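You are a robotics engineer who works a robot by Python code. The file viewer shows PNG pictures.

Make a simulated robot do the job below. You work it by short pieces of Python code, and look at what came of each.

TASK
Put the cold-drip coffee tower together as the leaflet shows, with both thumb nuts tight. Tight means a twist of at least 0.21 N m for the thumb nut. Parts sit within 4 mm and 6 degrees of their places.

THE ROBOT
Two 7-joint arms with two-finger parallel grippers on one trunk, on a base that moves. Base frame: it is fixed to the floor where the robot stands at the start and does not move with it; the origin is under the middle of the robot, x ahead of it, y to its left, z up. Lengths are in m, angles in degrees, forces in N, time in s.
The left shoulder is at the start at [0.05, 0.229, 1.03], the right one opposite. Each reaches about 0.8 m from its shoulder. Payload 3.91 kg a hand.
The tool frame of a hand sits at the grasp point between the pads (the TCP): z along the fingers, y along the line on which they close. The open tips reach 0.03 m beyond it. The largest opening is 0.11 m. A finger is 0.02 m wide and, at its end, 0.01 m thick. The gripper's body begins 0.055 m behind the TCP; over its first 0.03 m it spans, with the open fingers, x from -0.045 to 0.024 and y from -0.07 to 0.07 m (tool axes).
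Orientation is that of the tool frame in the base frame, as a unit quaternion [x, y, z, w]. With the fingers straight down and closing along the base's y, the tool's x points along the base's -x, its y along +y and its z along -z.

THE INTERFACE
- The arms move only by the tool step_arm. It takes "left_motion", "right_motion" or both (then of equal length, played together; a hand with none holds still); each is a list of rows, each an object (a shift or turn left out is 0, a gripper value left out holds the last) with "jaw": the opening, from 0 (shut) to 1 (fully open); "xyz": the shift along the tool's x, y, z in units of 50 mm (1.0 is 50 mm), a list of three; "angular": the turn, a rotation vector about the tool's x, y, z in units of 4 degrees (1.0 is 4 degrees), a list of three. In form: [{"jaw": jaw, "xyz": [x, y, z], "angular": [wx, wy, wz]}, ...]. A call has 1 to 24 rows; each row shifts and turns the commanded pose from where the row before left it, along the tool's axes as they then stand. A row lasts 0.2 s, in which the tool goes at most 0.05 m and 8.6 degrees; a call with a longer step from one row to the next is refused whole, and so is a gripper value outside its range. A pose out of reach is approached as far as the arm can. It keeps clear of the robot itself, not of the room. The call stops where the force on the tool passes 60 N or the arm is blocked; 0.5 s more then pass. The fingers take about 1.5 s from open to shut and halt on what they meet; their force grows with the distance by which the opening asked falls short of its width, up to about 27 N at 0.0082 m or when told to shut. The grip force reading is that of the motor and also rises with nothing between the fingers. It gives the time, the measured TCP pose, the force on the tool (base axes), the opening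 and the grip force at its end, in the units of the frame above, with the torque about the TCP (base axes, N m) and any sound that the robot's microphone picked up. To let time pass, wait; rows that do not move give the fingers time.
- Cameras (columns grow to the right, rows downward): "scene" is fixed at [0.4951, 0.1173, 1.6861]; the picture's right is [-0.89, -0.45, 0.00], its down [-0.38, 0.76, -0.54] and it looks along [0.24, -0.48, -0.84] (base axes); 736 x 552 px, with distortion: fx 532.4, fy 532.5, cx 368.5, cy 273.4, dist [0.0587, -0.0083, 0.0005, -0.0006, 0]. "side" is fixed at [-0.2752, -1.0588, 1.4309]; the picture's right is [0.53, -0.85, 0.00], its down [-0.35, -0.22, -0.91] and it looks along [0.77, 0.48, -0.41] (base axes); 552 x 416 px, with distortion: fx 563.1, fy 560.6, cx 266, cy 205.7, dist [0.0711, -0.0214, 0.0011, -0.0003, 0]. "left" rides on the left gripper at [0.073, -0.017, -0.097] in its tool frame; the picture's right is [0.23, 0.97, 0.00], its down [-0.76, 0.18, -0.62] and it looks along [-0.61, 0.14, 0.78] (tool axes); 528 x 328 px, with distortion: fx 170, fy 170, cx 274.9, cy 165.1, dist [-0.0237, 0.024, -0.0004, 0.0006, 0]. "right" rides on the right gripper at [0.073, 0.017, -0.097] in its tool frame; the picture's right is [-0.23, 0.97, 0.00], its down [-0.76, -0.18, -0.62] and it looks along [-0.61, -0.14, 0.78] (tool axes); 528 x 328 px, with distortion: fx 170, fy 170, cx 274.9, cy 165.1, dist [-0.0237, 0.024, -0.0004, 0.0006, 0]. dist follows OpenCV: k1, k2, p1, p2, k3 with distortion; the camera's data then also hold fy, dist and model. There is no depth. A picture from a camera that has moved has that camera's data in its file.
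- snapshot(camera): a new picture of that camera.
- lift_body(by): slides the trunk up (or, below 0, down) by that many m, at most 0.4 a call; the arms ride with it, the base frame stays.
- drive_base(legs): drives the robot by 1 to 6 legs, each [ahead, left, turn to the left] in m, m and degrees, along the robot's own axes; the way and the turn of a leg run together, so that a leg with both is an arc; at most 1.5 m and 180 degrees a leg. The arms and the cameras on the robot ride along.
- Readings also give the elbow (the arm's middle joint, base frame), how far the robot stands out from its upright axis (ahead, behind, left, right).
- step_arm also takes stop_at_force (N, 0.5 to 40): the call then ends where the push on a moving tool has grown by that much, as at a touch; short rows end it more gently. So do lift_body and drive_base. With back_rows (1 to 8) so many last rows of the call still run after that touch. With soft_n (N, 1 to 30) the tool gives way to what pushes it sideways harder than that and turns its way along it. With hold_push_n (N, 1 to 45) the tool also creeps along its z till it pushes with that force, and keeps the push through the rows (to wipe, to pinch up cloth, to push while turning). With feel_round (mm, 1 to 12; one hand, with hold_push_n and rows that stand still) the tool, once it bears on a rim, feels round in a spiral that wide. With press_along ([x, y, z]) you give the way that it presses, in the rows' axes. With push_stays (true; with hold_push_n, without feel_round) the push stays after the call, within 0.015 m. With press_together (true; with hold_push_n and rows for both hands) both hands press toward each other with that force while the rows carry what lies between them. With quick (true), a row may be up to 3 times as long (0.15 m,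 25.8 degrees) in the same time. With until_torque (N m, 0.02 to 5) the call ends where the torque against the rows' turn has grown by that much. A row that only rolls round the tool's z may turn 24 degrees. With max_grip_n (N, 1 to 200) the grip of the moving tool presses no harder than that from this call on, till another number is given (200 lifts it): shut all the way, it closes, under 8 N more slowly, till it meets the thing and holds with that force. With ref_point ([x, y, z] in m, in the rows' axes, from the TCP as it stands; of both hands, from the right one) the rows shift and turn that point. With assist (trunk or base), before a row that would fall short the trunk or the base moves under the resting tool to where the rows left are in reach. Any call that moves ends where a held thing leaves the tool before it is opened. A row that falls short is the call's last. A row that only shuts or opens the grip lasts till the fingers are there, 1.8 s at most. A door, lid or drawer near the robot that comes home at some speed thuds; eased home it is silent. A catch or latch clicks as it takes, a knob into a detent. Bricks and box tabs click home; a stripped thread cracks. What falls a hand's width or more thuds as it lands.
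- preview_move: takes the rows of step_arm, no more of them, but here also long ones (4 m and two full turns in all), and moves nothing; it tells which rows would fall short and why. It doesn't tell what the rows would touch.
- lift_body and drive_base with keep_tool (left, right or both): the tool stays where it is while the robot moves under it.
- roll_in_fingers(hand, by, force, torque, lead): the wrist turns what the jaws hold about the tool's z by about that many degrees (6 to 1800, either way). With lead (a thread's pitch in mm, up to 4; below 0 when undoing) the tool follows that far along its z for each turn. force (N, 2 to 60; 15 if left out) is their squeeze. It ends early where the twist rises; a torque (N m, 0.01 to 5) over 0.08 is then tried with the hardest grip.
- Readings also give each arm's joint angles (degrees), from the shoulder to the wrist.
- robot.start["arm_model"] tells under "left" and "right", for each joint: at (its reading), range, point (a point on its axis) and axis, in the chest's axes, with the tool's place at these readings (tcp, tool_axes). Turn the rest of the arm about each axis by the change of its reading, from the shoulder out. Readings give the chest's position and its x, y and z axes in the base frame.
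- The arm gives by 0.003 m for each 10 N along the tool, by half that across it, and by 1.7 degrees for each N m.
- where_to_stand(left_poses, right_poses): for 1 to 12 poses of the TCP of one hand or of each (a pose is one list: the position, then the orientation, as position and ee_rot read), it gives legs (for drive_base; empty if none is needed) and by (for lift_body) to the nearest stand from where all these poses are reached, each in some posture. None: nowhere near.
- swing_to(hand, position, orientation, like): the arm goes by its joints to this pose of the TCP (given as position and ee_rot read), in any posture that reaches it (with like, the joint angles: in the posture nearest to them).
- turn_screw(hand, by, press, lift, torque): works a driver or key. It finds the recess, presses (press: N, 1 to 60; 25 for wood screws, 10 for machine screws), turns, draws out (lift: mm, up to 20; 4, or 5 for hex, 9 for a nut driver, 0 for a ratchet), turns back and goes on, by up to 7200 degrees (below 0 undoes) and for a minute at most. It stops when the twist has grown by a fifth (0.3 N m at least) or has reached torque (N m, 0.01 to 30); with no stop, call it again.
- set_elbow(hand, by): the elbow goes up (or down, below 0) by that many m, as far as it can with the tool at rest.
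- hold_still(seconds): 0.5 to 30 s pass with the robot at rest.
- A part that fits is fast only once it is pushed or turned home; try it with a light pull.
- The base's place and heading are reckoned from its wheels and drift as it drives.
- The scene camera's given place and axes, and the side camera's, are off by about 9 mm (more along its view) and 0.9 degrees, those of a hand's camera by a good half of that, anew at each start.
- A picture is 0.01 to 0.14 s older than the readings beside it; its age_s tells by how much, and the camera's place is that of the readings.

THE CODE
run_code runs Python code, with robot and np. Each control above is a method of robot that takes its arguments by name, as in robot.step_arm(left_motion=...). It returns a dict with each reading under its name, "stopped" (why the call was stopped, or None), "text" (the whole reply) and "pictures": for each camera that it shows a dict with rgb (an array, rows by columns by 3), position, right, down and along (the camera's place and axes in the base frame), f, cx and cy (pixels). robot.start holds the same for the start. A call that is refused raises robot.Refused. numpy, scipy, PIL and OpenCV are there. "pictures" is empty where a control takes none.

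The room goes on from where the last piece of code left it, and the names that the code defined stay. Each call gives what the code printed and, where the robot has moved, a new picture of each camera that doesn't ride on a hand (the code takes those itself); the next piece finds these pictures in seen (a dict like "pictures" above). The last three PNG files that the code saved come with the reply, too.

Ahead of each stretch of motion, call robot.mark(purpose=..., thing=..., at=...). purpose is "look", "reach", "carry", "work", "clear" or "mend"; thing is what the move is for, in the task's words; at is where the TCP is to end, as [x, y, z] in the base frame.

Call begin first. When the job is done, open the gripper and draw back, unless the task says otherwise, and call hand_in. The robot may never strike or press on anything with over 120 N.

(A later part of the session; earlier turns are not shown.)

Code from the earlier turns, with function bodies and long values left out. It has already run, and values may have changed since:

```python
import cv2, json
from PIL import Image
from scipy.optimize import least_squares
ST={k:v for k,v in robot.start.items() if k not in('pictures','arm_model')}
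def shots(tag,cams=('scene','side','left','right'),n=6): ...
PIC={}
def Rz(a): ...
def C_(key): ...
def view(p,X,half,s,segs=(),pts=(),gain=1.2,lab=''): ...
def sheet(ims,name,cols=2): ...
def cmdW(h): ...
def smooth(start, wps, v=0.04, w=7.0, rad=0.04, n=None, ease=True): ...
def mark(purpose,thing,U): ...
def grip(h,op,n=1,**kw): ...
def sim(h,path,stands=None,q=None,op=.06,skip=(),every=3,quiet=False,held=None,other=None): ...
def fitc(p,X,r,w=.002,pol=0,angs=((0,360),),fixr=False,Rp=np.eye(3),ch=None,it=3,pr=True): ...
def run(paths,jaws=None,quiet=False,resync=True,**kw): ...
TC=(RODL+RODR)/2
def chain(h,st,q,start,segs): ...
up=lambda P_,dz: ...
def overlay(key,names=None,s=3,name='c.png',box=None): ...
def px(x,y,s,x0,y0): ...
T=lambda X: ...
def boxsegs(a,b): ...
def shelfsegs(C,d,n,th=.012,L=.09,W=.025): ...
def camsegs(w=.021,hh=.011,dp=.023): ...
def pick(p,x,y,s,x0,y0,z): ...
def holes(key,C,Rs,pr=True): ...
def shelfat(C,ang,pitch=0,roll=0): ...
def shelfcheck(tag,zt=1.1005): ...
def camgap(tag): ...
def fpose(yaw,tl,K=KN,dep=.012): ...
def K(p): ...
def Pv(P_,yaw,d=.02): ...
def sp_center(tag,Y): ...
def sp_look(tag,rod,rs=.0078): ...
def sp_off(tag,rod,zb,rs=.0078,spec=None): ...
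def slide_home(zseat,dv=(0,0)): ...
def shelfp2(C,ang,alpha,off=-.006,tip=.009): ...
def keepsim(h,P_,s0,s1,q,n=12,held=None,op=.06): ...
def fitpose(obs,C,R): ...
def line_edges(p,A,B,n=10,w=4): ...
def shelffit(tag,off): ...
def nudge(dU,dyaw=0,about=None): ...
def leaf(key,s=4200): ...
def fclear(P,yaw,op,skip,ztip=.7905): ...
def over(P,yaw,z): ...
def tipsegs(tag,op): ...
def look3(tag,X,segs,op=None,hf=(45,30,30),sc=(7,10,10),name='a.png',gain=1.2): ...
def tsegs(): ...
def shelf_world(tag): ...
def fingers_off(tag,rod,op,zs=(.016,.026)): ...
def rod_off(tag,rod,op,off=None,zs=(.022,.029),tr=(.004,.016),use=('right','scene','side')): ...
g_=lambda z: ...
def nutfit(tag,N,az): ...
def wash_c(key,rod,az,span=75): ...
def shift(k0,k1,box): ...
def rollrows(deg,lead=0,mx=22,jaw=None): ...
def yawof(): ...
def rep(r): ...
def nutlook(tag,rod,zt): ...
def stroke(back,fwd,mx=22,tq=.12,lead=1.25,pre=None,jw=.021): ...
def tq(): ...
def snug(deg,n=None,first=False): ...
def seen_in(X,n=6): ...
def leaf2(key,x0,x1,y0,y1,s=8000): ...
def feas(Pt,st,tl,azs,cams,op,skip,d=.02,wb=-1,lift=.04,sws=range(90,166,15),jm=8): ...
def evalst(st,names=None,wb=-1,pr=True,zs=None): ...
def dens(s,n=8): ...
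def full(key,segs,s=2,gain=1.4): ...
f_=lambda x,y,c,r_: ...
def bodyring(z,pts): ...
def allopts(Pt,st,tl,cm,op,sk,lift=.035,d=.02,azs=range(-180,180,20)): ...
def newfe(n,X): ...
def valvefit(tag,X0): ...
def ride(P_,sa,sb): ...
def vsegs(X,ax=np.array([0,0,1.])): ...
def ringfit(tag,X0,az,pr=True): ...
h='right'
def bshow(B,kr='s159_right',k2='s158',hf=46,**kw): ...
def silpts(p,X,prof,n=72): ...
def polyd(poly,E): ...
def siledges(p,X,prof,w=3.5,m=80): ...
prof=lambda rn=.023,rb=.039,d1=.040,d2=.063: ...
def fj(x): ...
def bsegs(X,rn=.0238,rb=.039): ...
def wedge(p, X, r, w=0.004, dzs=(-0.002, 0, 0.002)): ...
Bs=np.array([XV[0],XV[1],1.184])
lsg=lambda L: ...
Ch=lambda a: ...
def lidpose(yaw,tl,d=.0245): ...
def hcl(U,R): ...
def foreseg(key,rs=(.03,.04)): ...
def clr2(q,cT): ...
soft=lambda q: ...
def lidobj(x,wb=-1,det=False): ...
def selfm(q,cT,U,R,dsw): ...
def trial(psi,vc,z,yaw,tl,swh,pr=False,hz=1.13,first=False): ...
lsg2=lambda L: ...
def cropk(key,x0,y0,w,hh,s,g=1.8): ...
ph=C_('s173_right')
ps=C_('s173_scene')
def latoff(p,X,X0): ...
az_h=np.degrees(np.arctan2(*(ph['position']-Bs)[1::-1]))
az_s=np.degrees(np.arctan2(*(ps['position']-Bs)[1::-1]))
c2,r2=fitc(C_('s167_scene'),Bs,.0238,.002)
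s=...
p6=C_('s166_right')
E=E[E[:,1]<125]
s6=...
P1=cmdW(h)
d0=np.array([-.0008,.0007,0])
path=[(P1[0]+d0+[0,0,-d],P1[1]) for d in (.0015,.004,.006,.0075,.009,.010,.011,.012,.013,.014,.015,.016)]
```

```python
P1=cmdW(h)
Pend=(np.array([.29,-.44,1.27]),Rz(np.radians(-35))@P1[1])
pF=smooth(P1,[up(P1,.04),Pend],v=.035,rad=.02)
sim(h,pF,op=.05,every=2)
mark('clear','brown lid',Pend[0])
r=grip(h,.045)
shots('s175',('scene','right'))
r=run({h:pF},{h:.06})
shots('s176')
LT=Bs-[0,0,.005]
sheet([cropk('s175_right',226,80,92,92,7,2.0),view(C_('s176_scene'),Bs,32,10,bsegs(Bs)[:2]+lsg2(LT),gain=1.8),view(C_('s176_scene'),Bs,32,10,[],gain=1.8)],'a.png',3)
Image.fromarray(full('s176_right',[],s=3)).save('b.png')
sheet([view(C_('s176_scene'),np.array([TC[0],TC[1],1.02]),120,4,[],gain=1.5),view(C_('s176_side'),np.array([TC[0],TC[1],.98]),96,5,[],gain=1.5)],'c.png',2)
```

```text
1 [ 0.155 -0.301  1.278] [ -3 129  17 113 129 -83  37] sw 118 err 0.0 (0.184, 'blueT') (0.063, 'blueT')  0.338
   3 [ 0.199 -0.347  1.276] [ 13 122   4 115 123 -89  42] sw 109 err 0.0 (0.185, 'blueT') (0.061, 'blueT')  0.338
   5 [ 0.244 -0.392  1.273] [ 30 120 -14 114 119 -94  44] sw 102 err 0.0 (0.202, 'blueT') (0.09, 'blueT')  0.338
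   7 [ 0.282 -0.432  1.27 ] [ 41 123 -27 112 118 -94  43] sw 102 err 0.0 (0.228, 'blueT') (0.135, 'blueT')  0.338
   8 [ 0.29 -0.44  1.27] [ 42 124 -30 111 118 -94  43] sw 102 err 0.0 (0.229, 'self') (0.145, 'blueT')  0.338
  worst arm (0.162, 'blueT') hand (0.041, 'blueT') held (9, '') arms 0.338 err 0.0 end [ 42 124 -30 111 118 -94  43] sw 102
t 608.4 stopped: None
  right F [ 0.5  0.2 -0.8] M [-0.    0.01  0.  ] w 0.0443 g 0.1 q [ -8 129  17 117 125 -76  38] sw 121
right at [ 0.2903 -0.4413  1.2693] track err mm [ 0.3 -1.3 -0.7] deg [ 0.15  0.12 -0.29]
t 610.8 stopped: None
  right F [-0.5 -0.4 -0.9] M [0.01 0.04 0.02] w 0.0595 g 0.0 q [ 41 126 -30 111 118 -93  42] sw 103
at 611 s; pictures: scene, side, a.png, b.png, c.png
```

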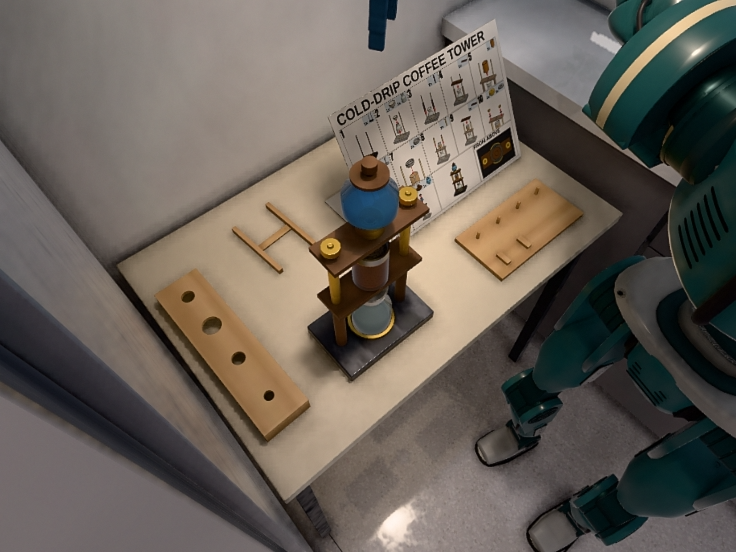

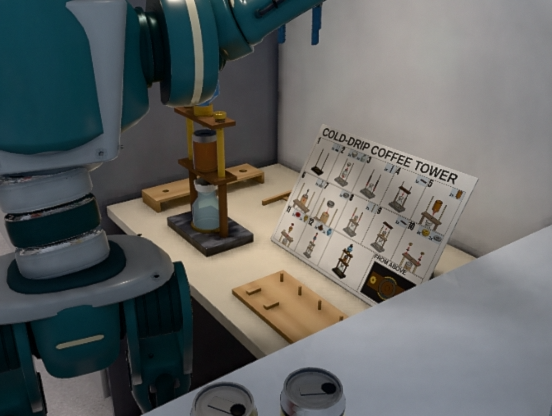

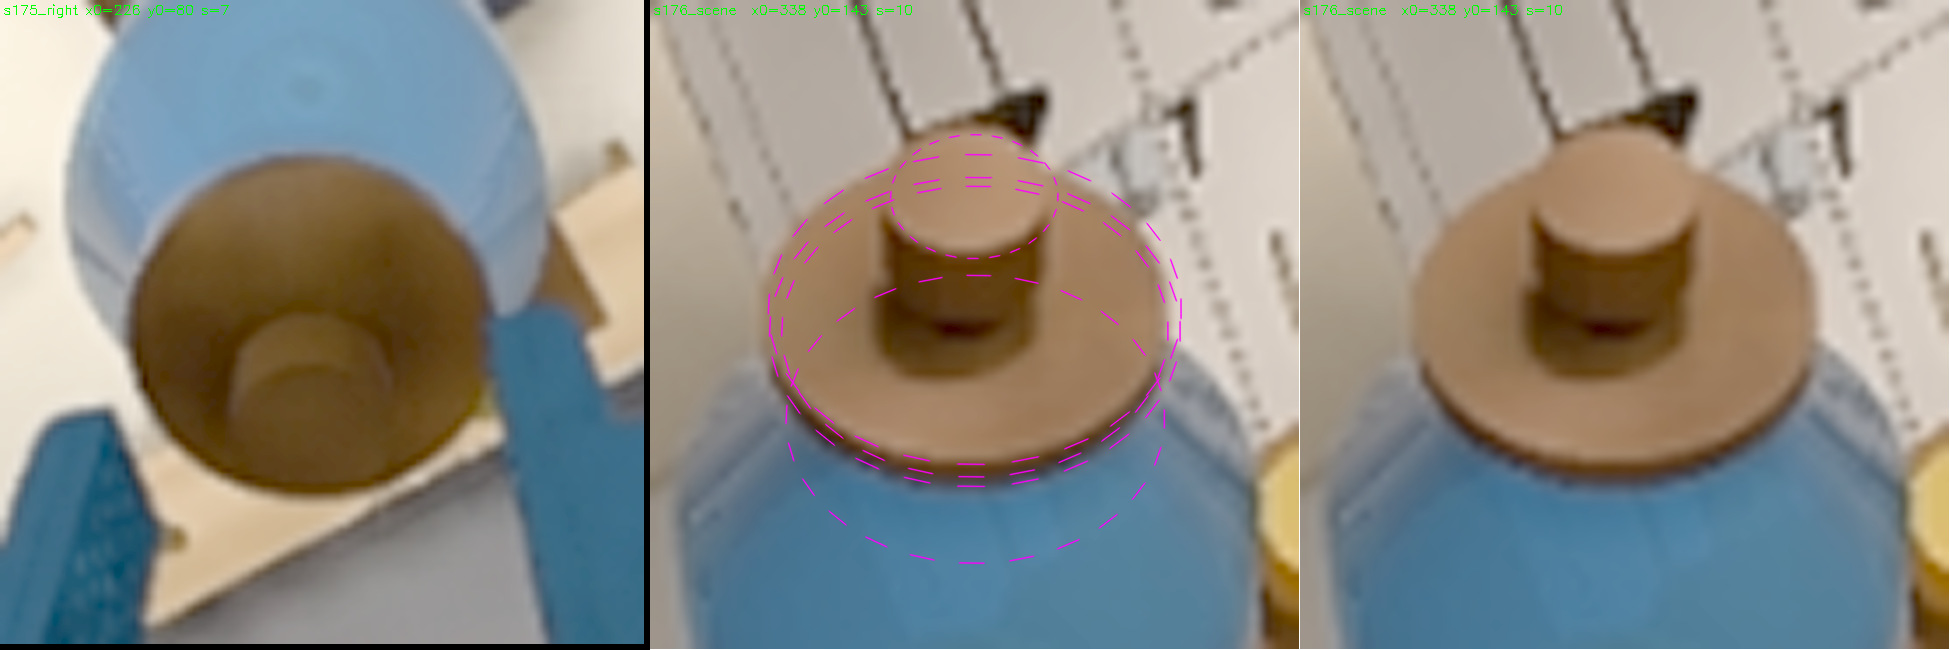

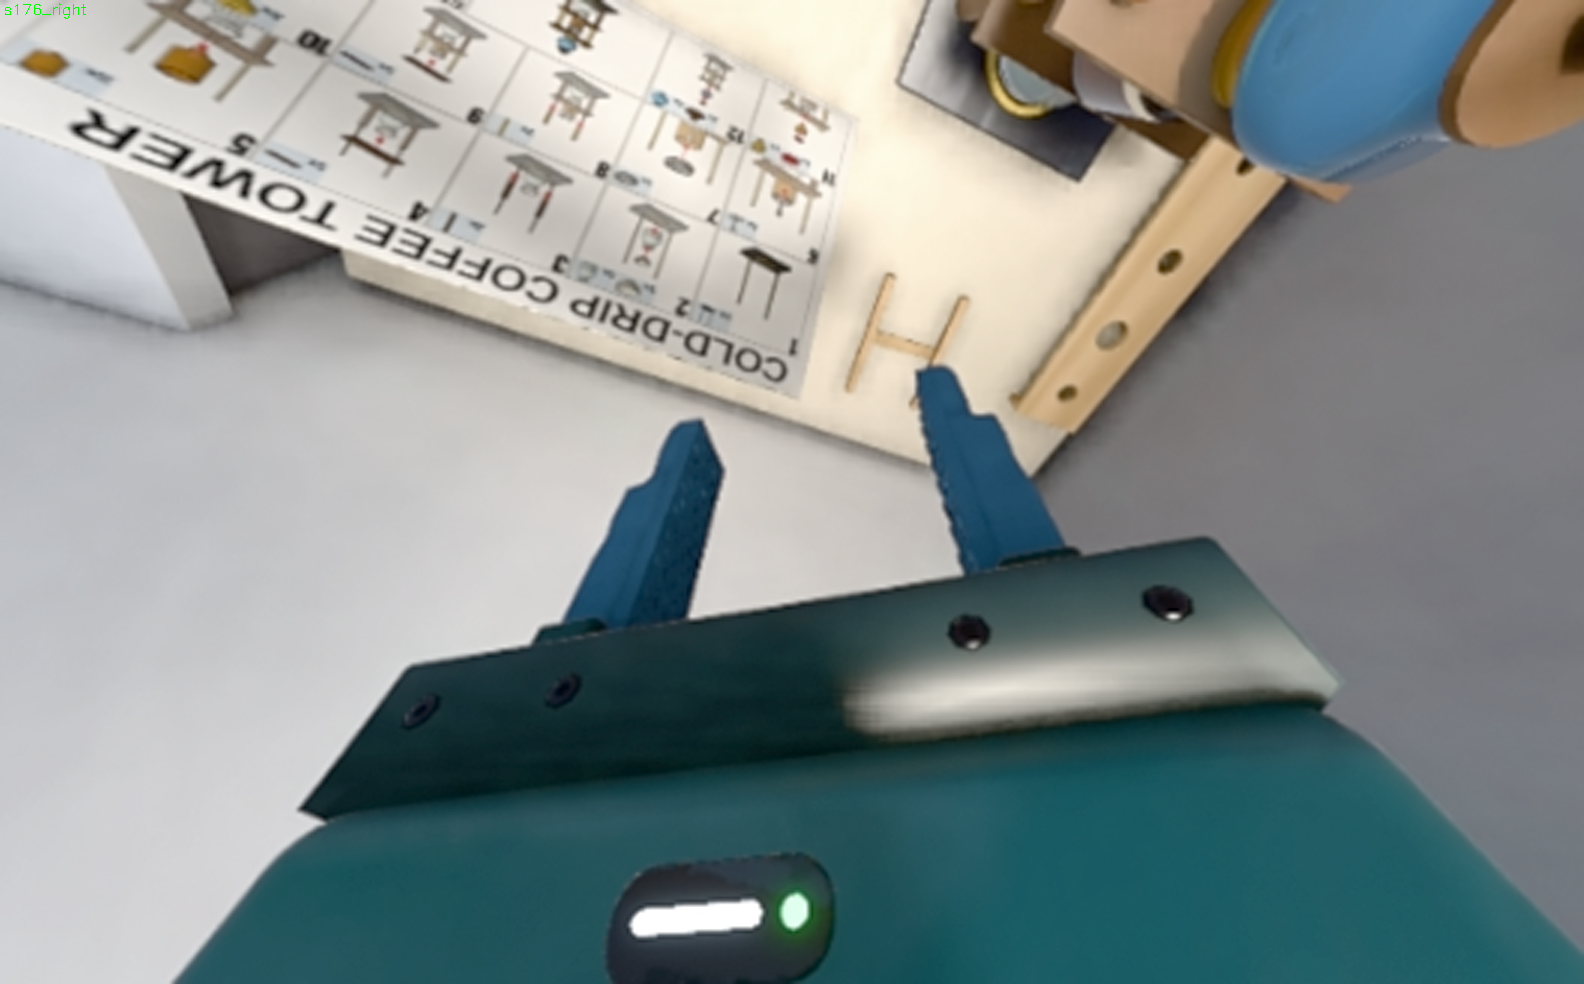

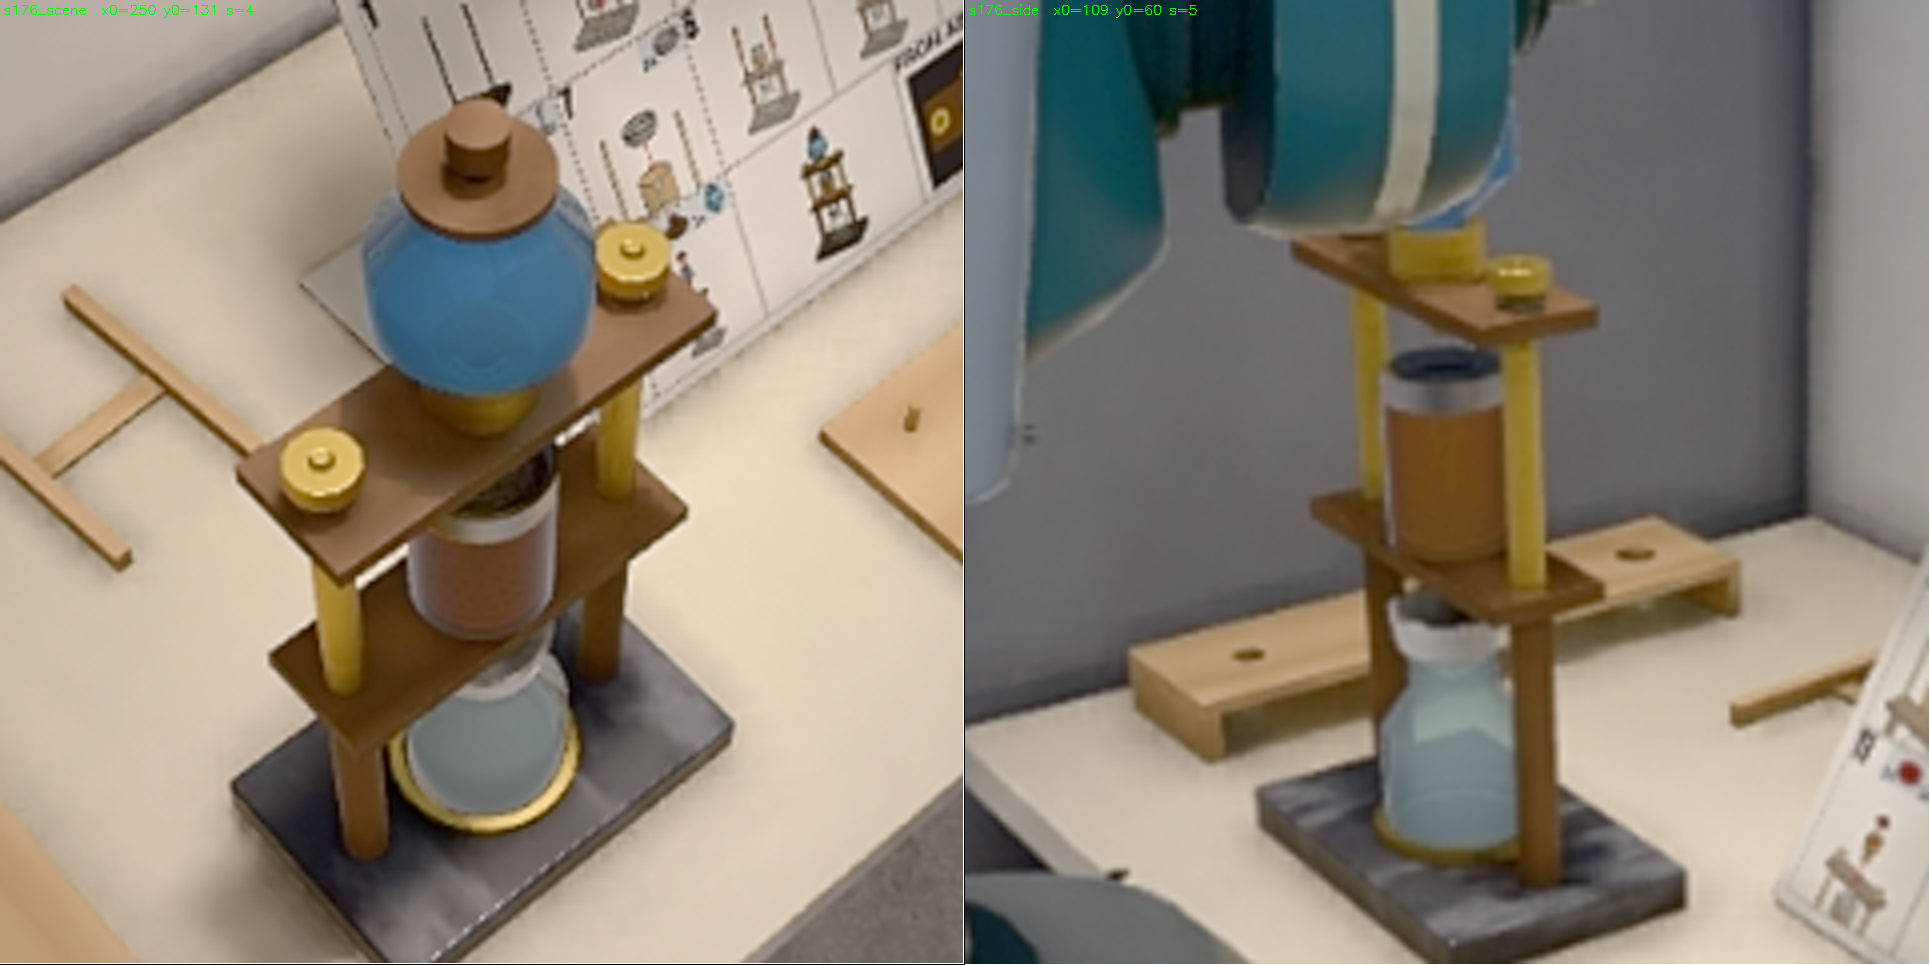

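```python
ps=C_('s176_scene')
a,ra=fitc(ps,np.array([.1455,-.2885,1.188]),.025,.002,angs=((az_s-130,az_s+130),),pol=0)
k,rk=fitc(ps,np.array([.1455,-.2885,1.208]),.010,.002)
print('lid vs reservoir neck mm',((a-c2)[:2]*1e3).round(1),'knob',((k-c2)[:2]*1e3).round(1))
ims=[]
for c in('scene','side'):
    for t in('s0','s176'):
        im=PIC[t+'_'+c]['rgb'];ims.append(cv2.resize(im,(920,690),interpolation=cv2.INTER_CUBIC))
sheet(ims,'a.png',2)
print(ST['right_gripper_width'],ST['left_gripper_width'],ST['stops so far'])
```

```text
fit s176 scene [ 0.1457 -0.2885  1.188 ] r 0.025 mad mm 0.08 52
   fit s176 scene [ 0.1459 -0.2886  1.208 ] r 0.0101 mad mm 0.19 72
lid vs reservoir neck mm [0.4 0. ] knob [ 0.5 -0.1]
0.0595 0.0721 2
at 611 s; pictures: a.png
```

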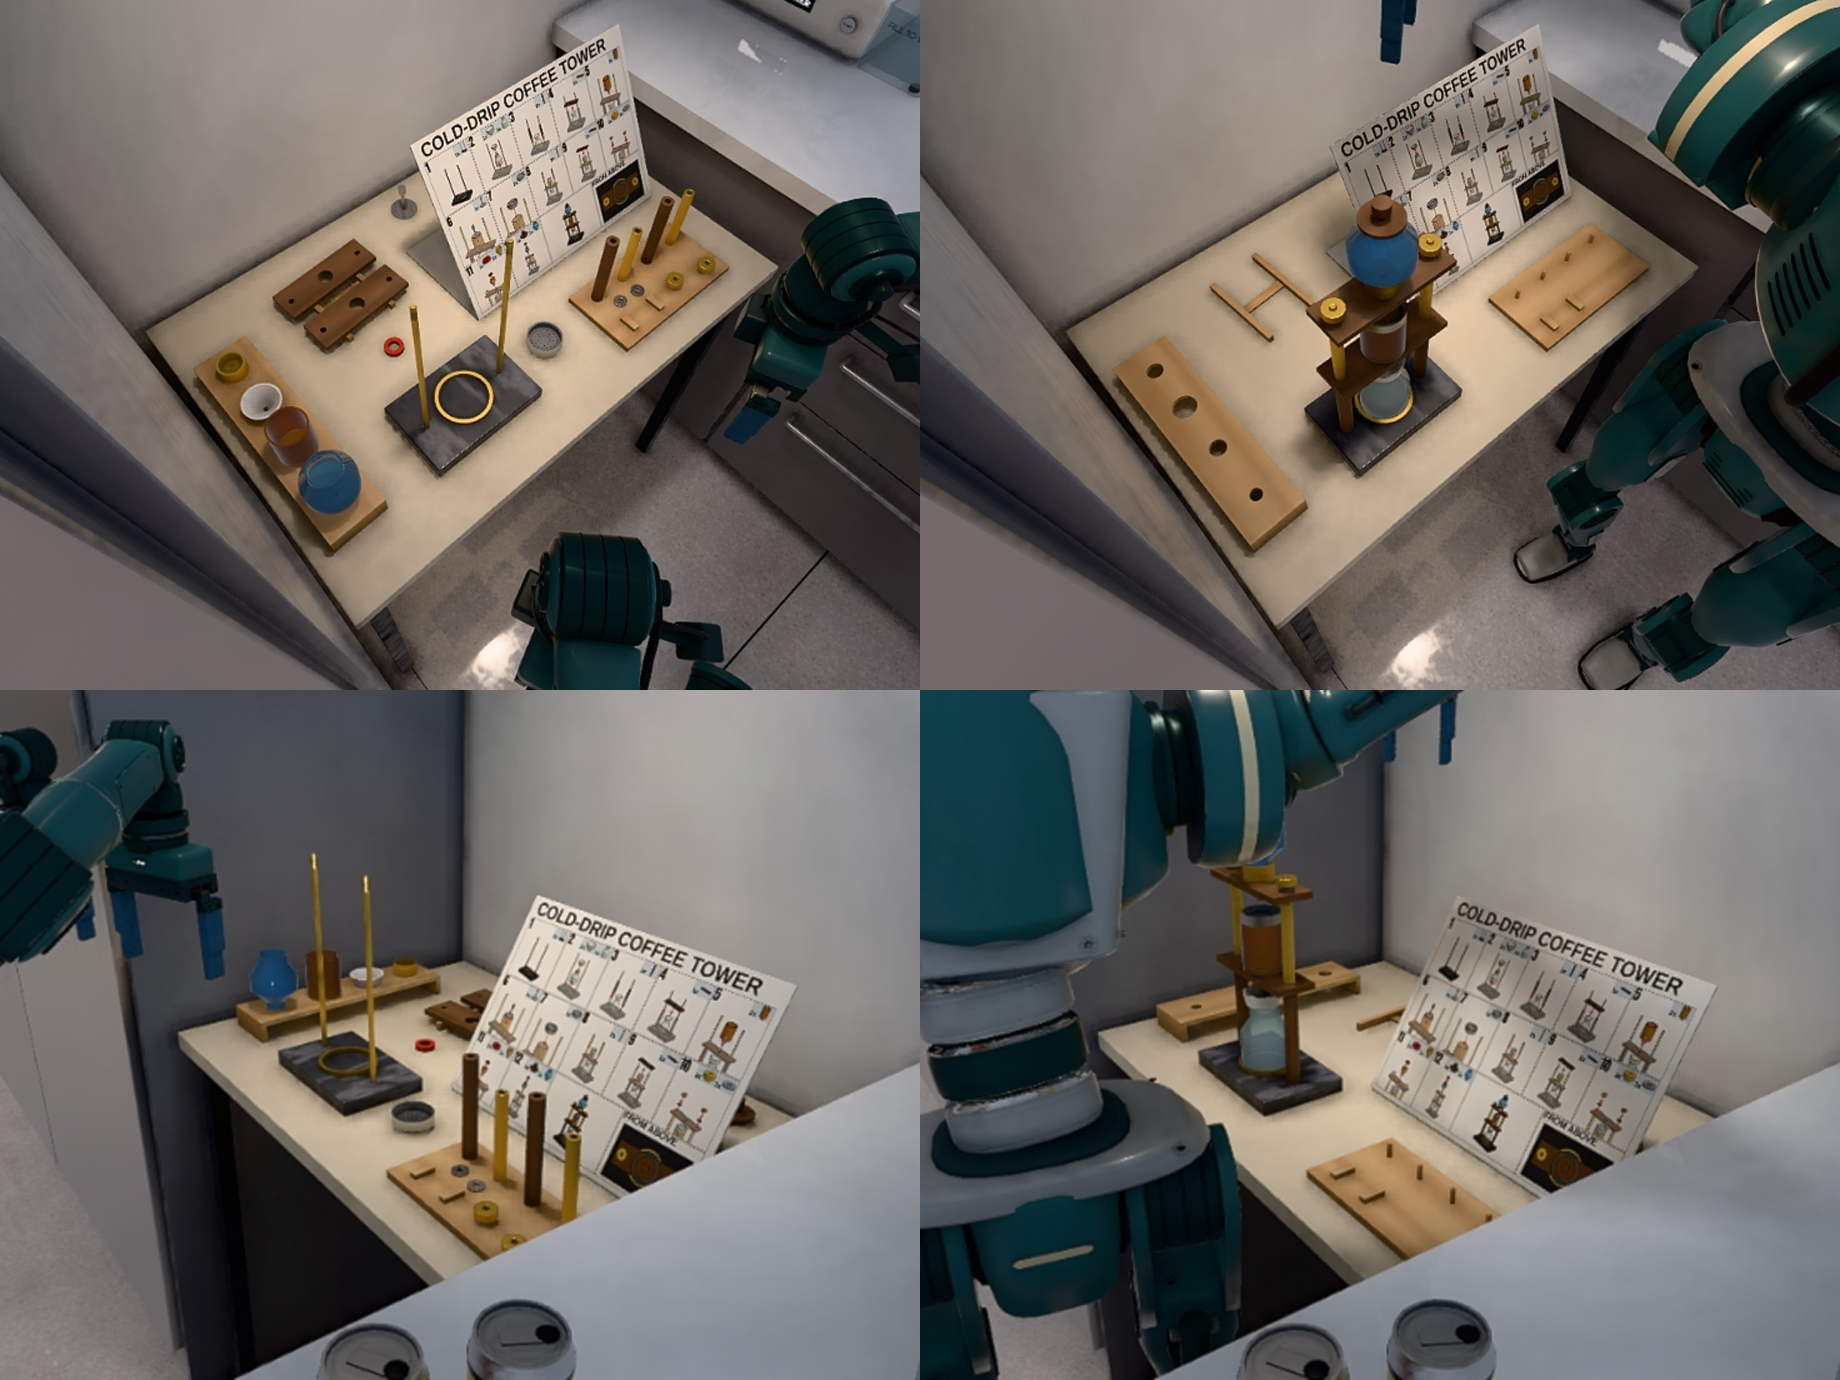

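Request:
hand_in()

```text
Handed in.
```

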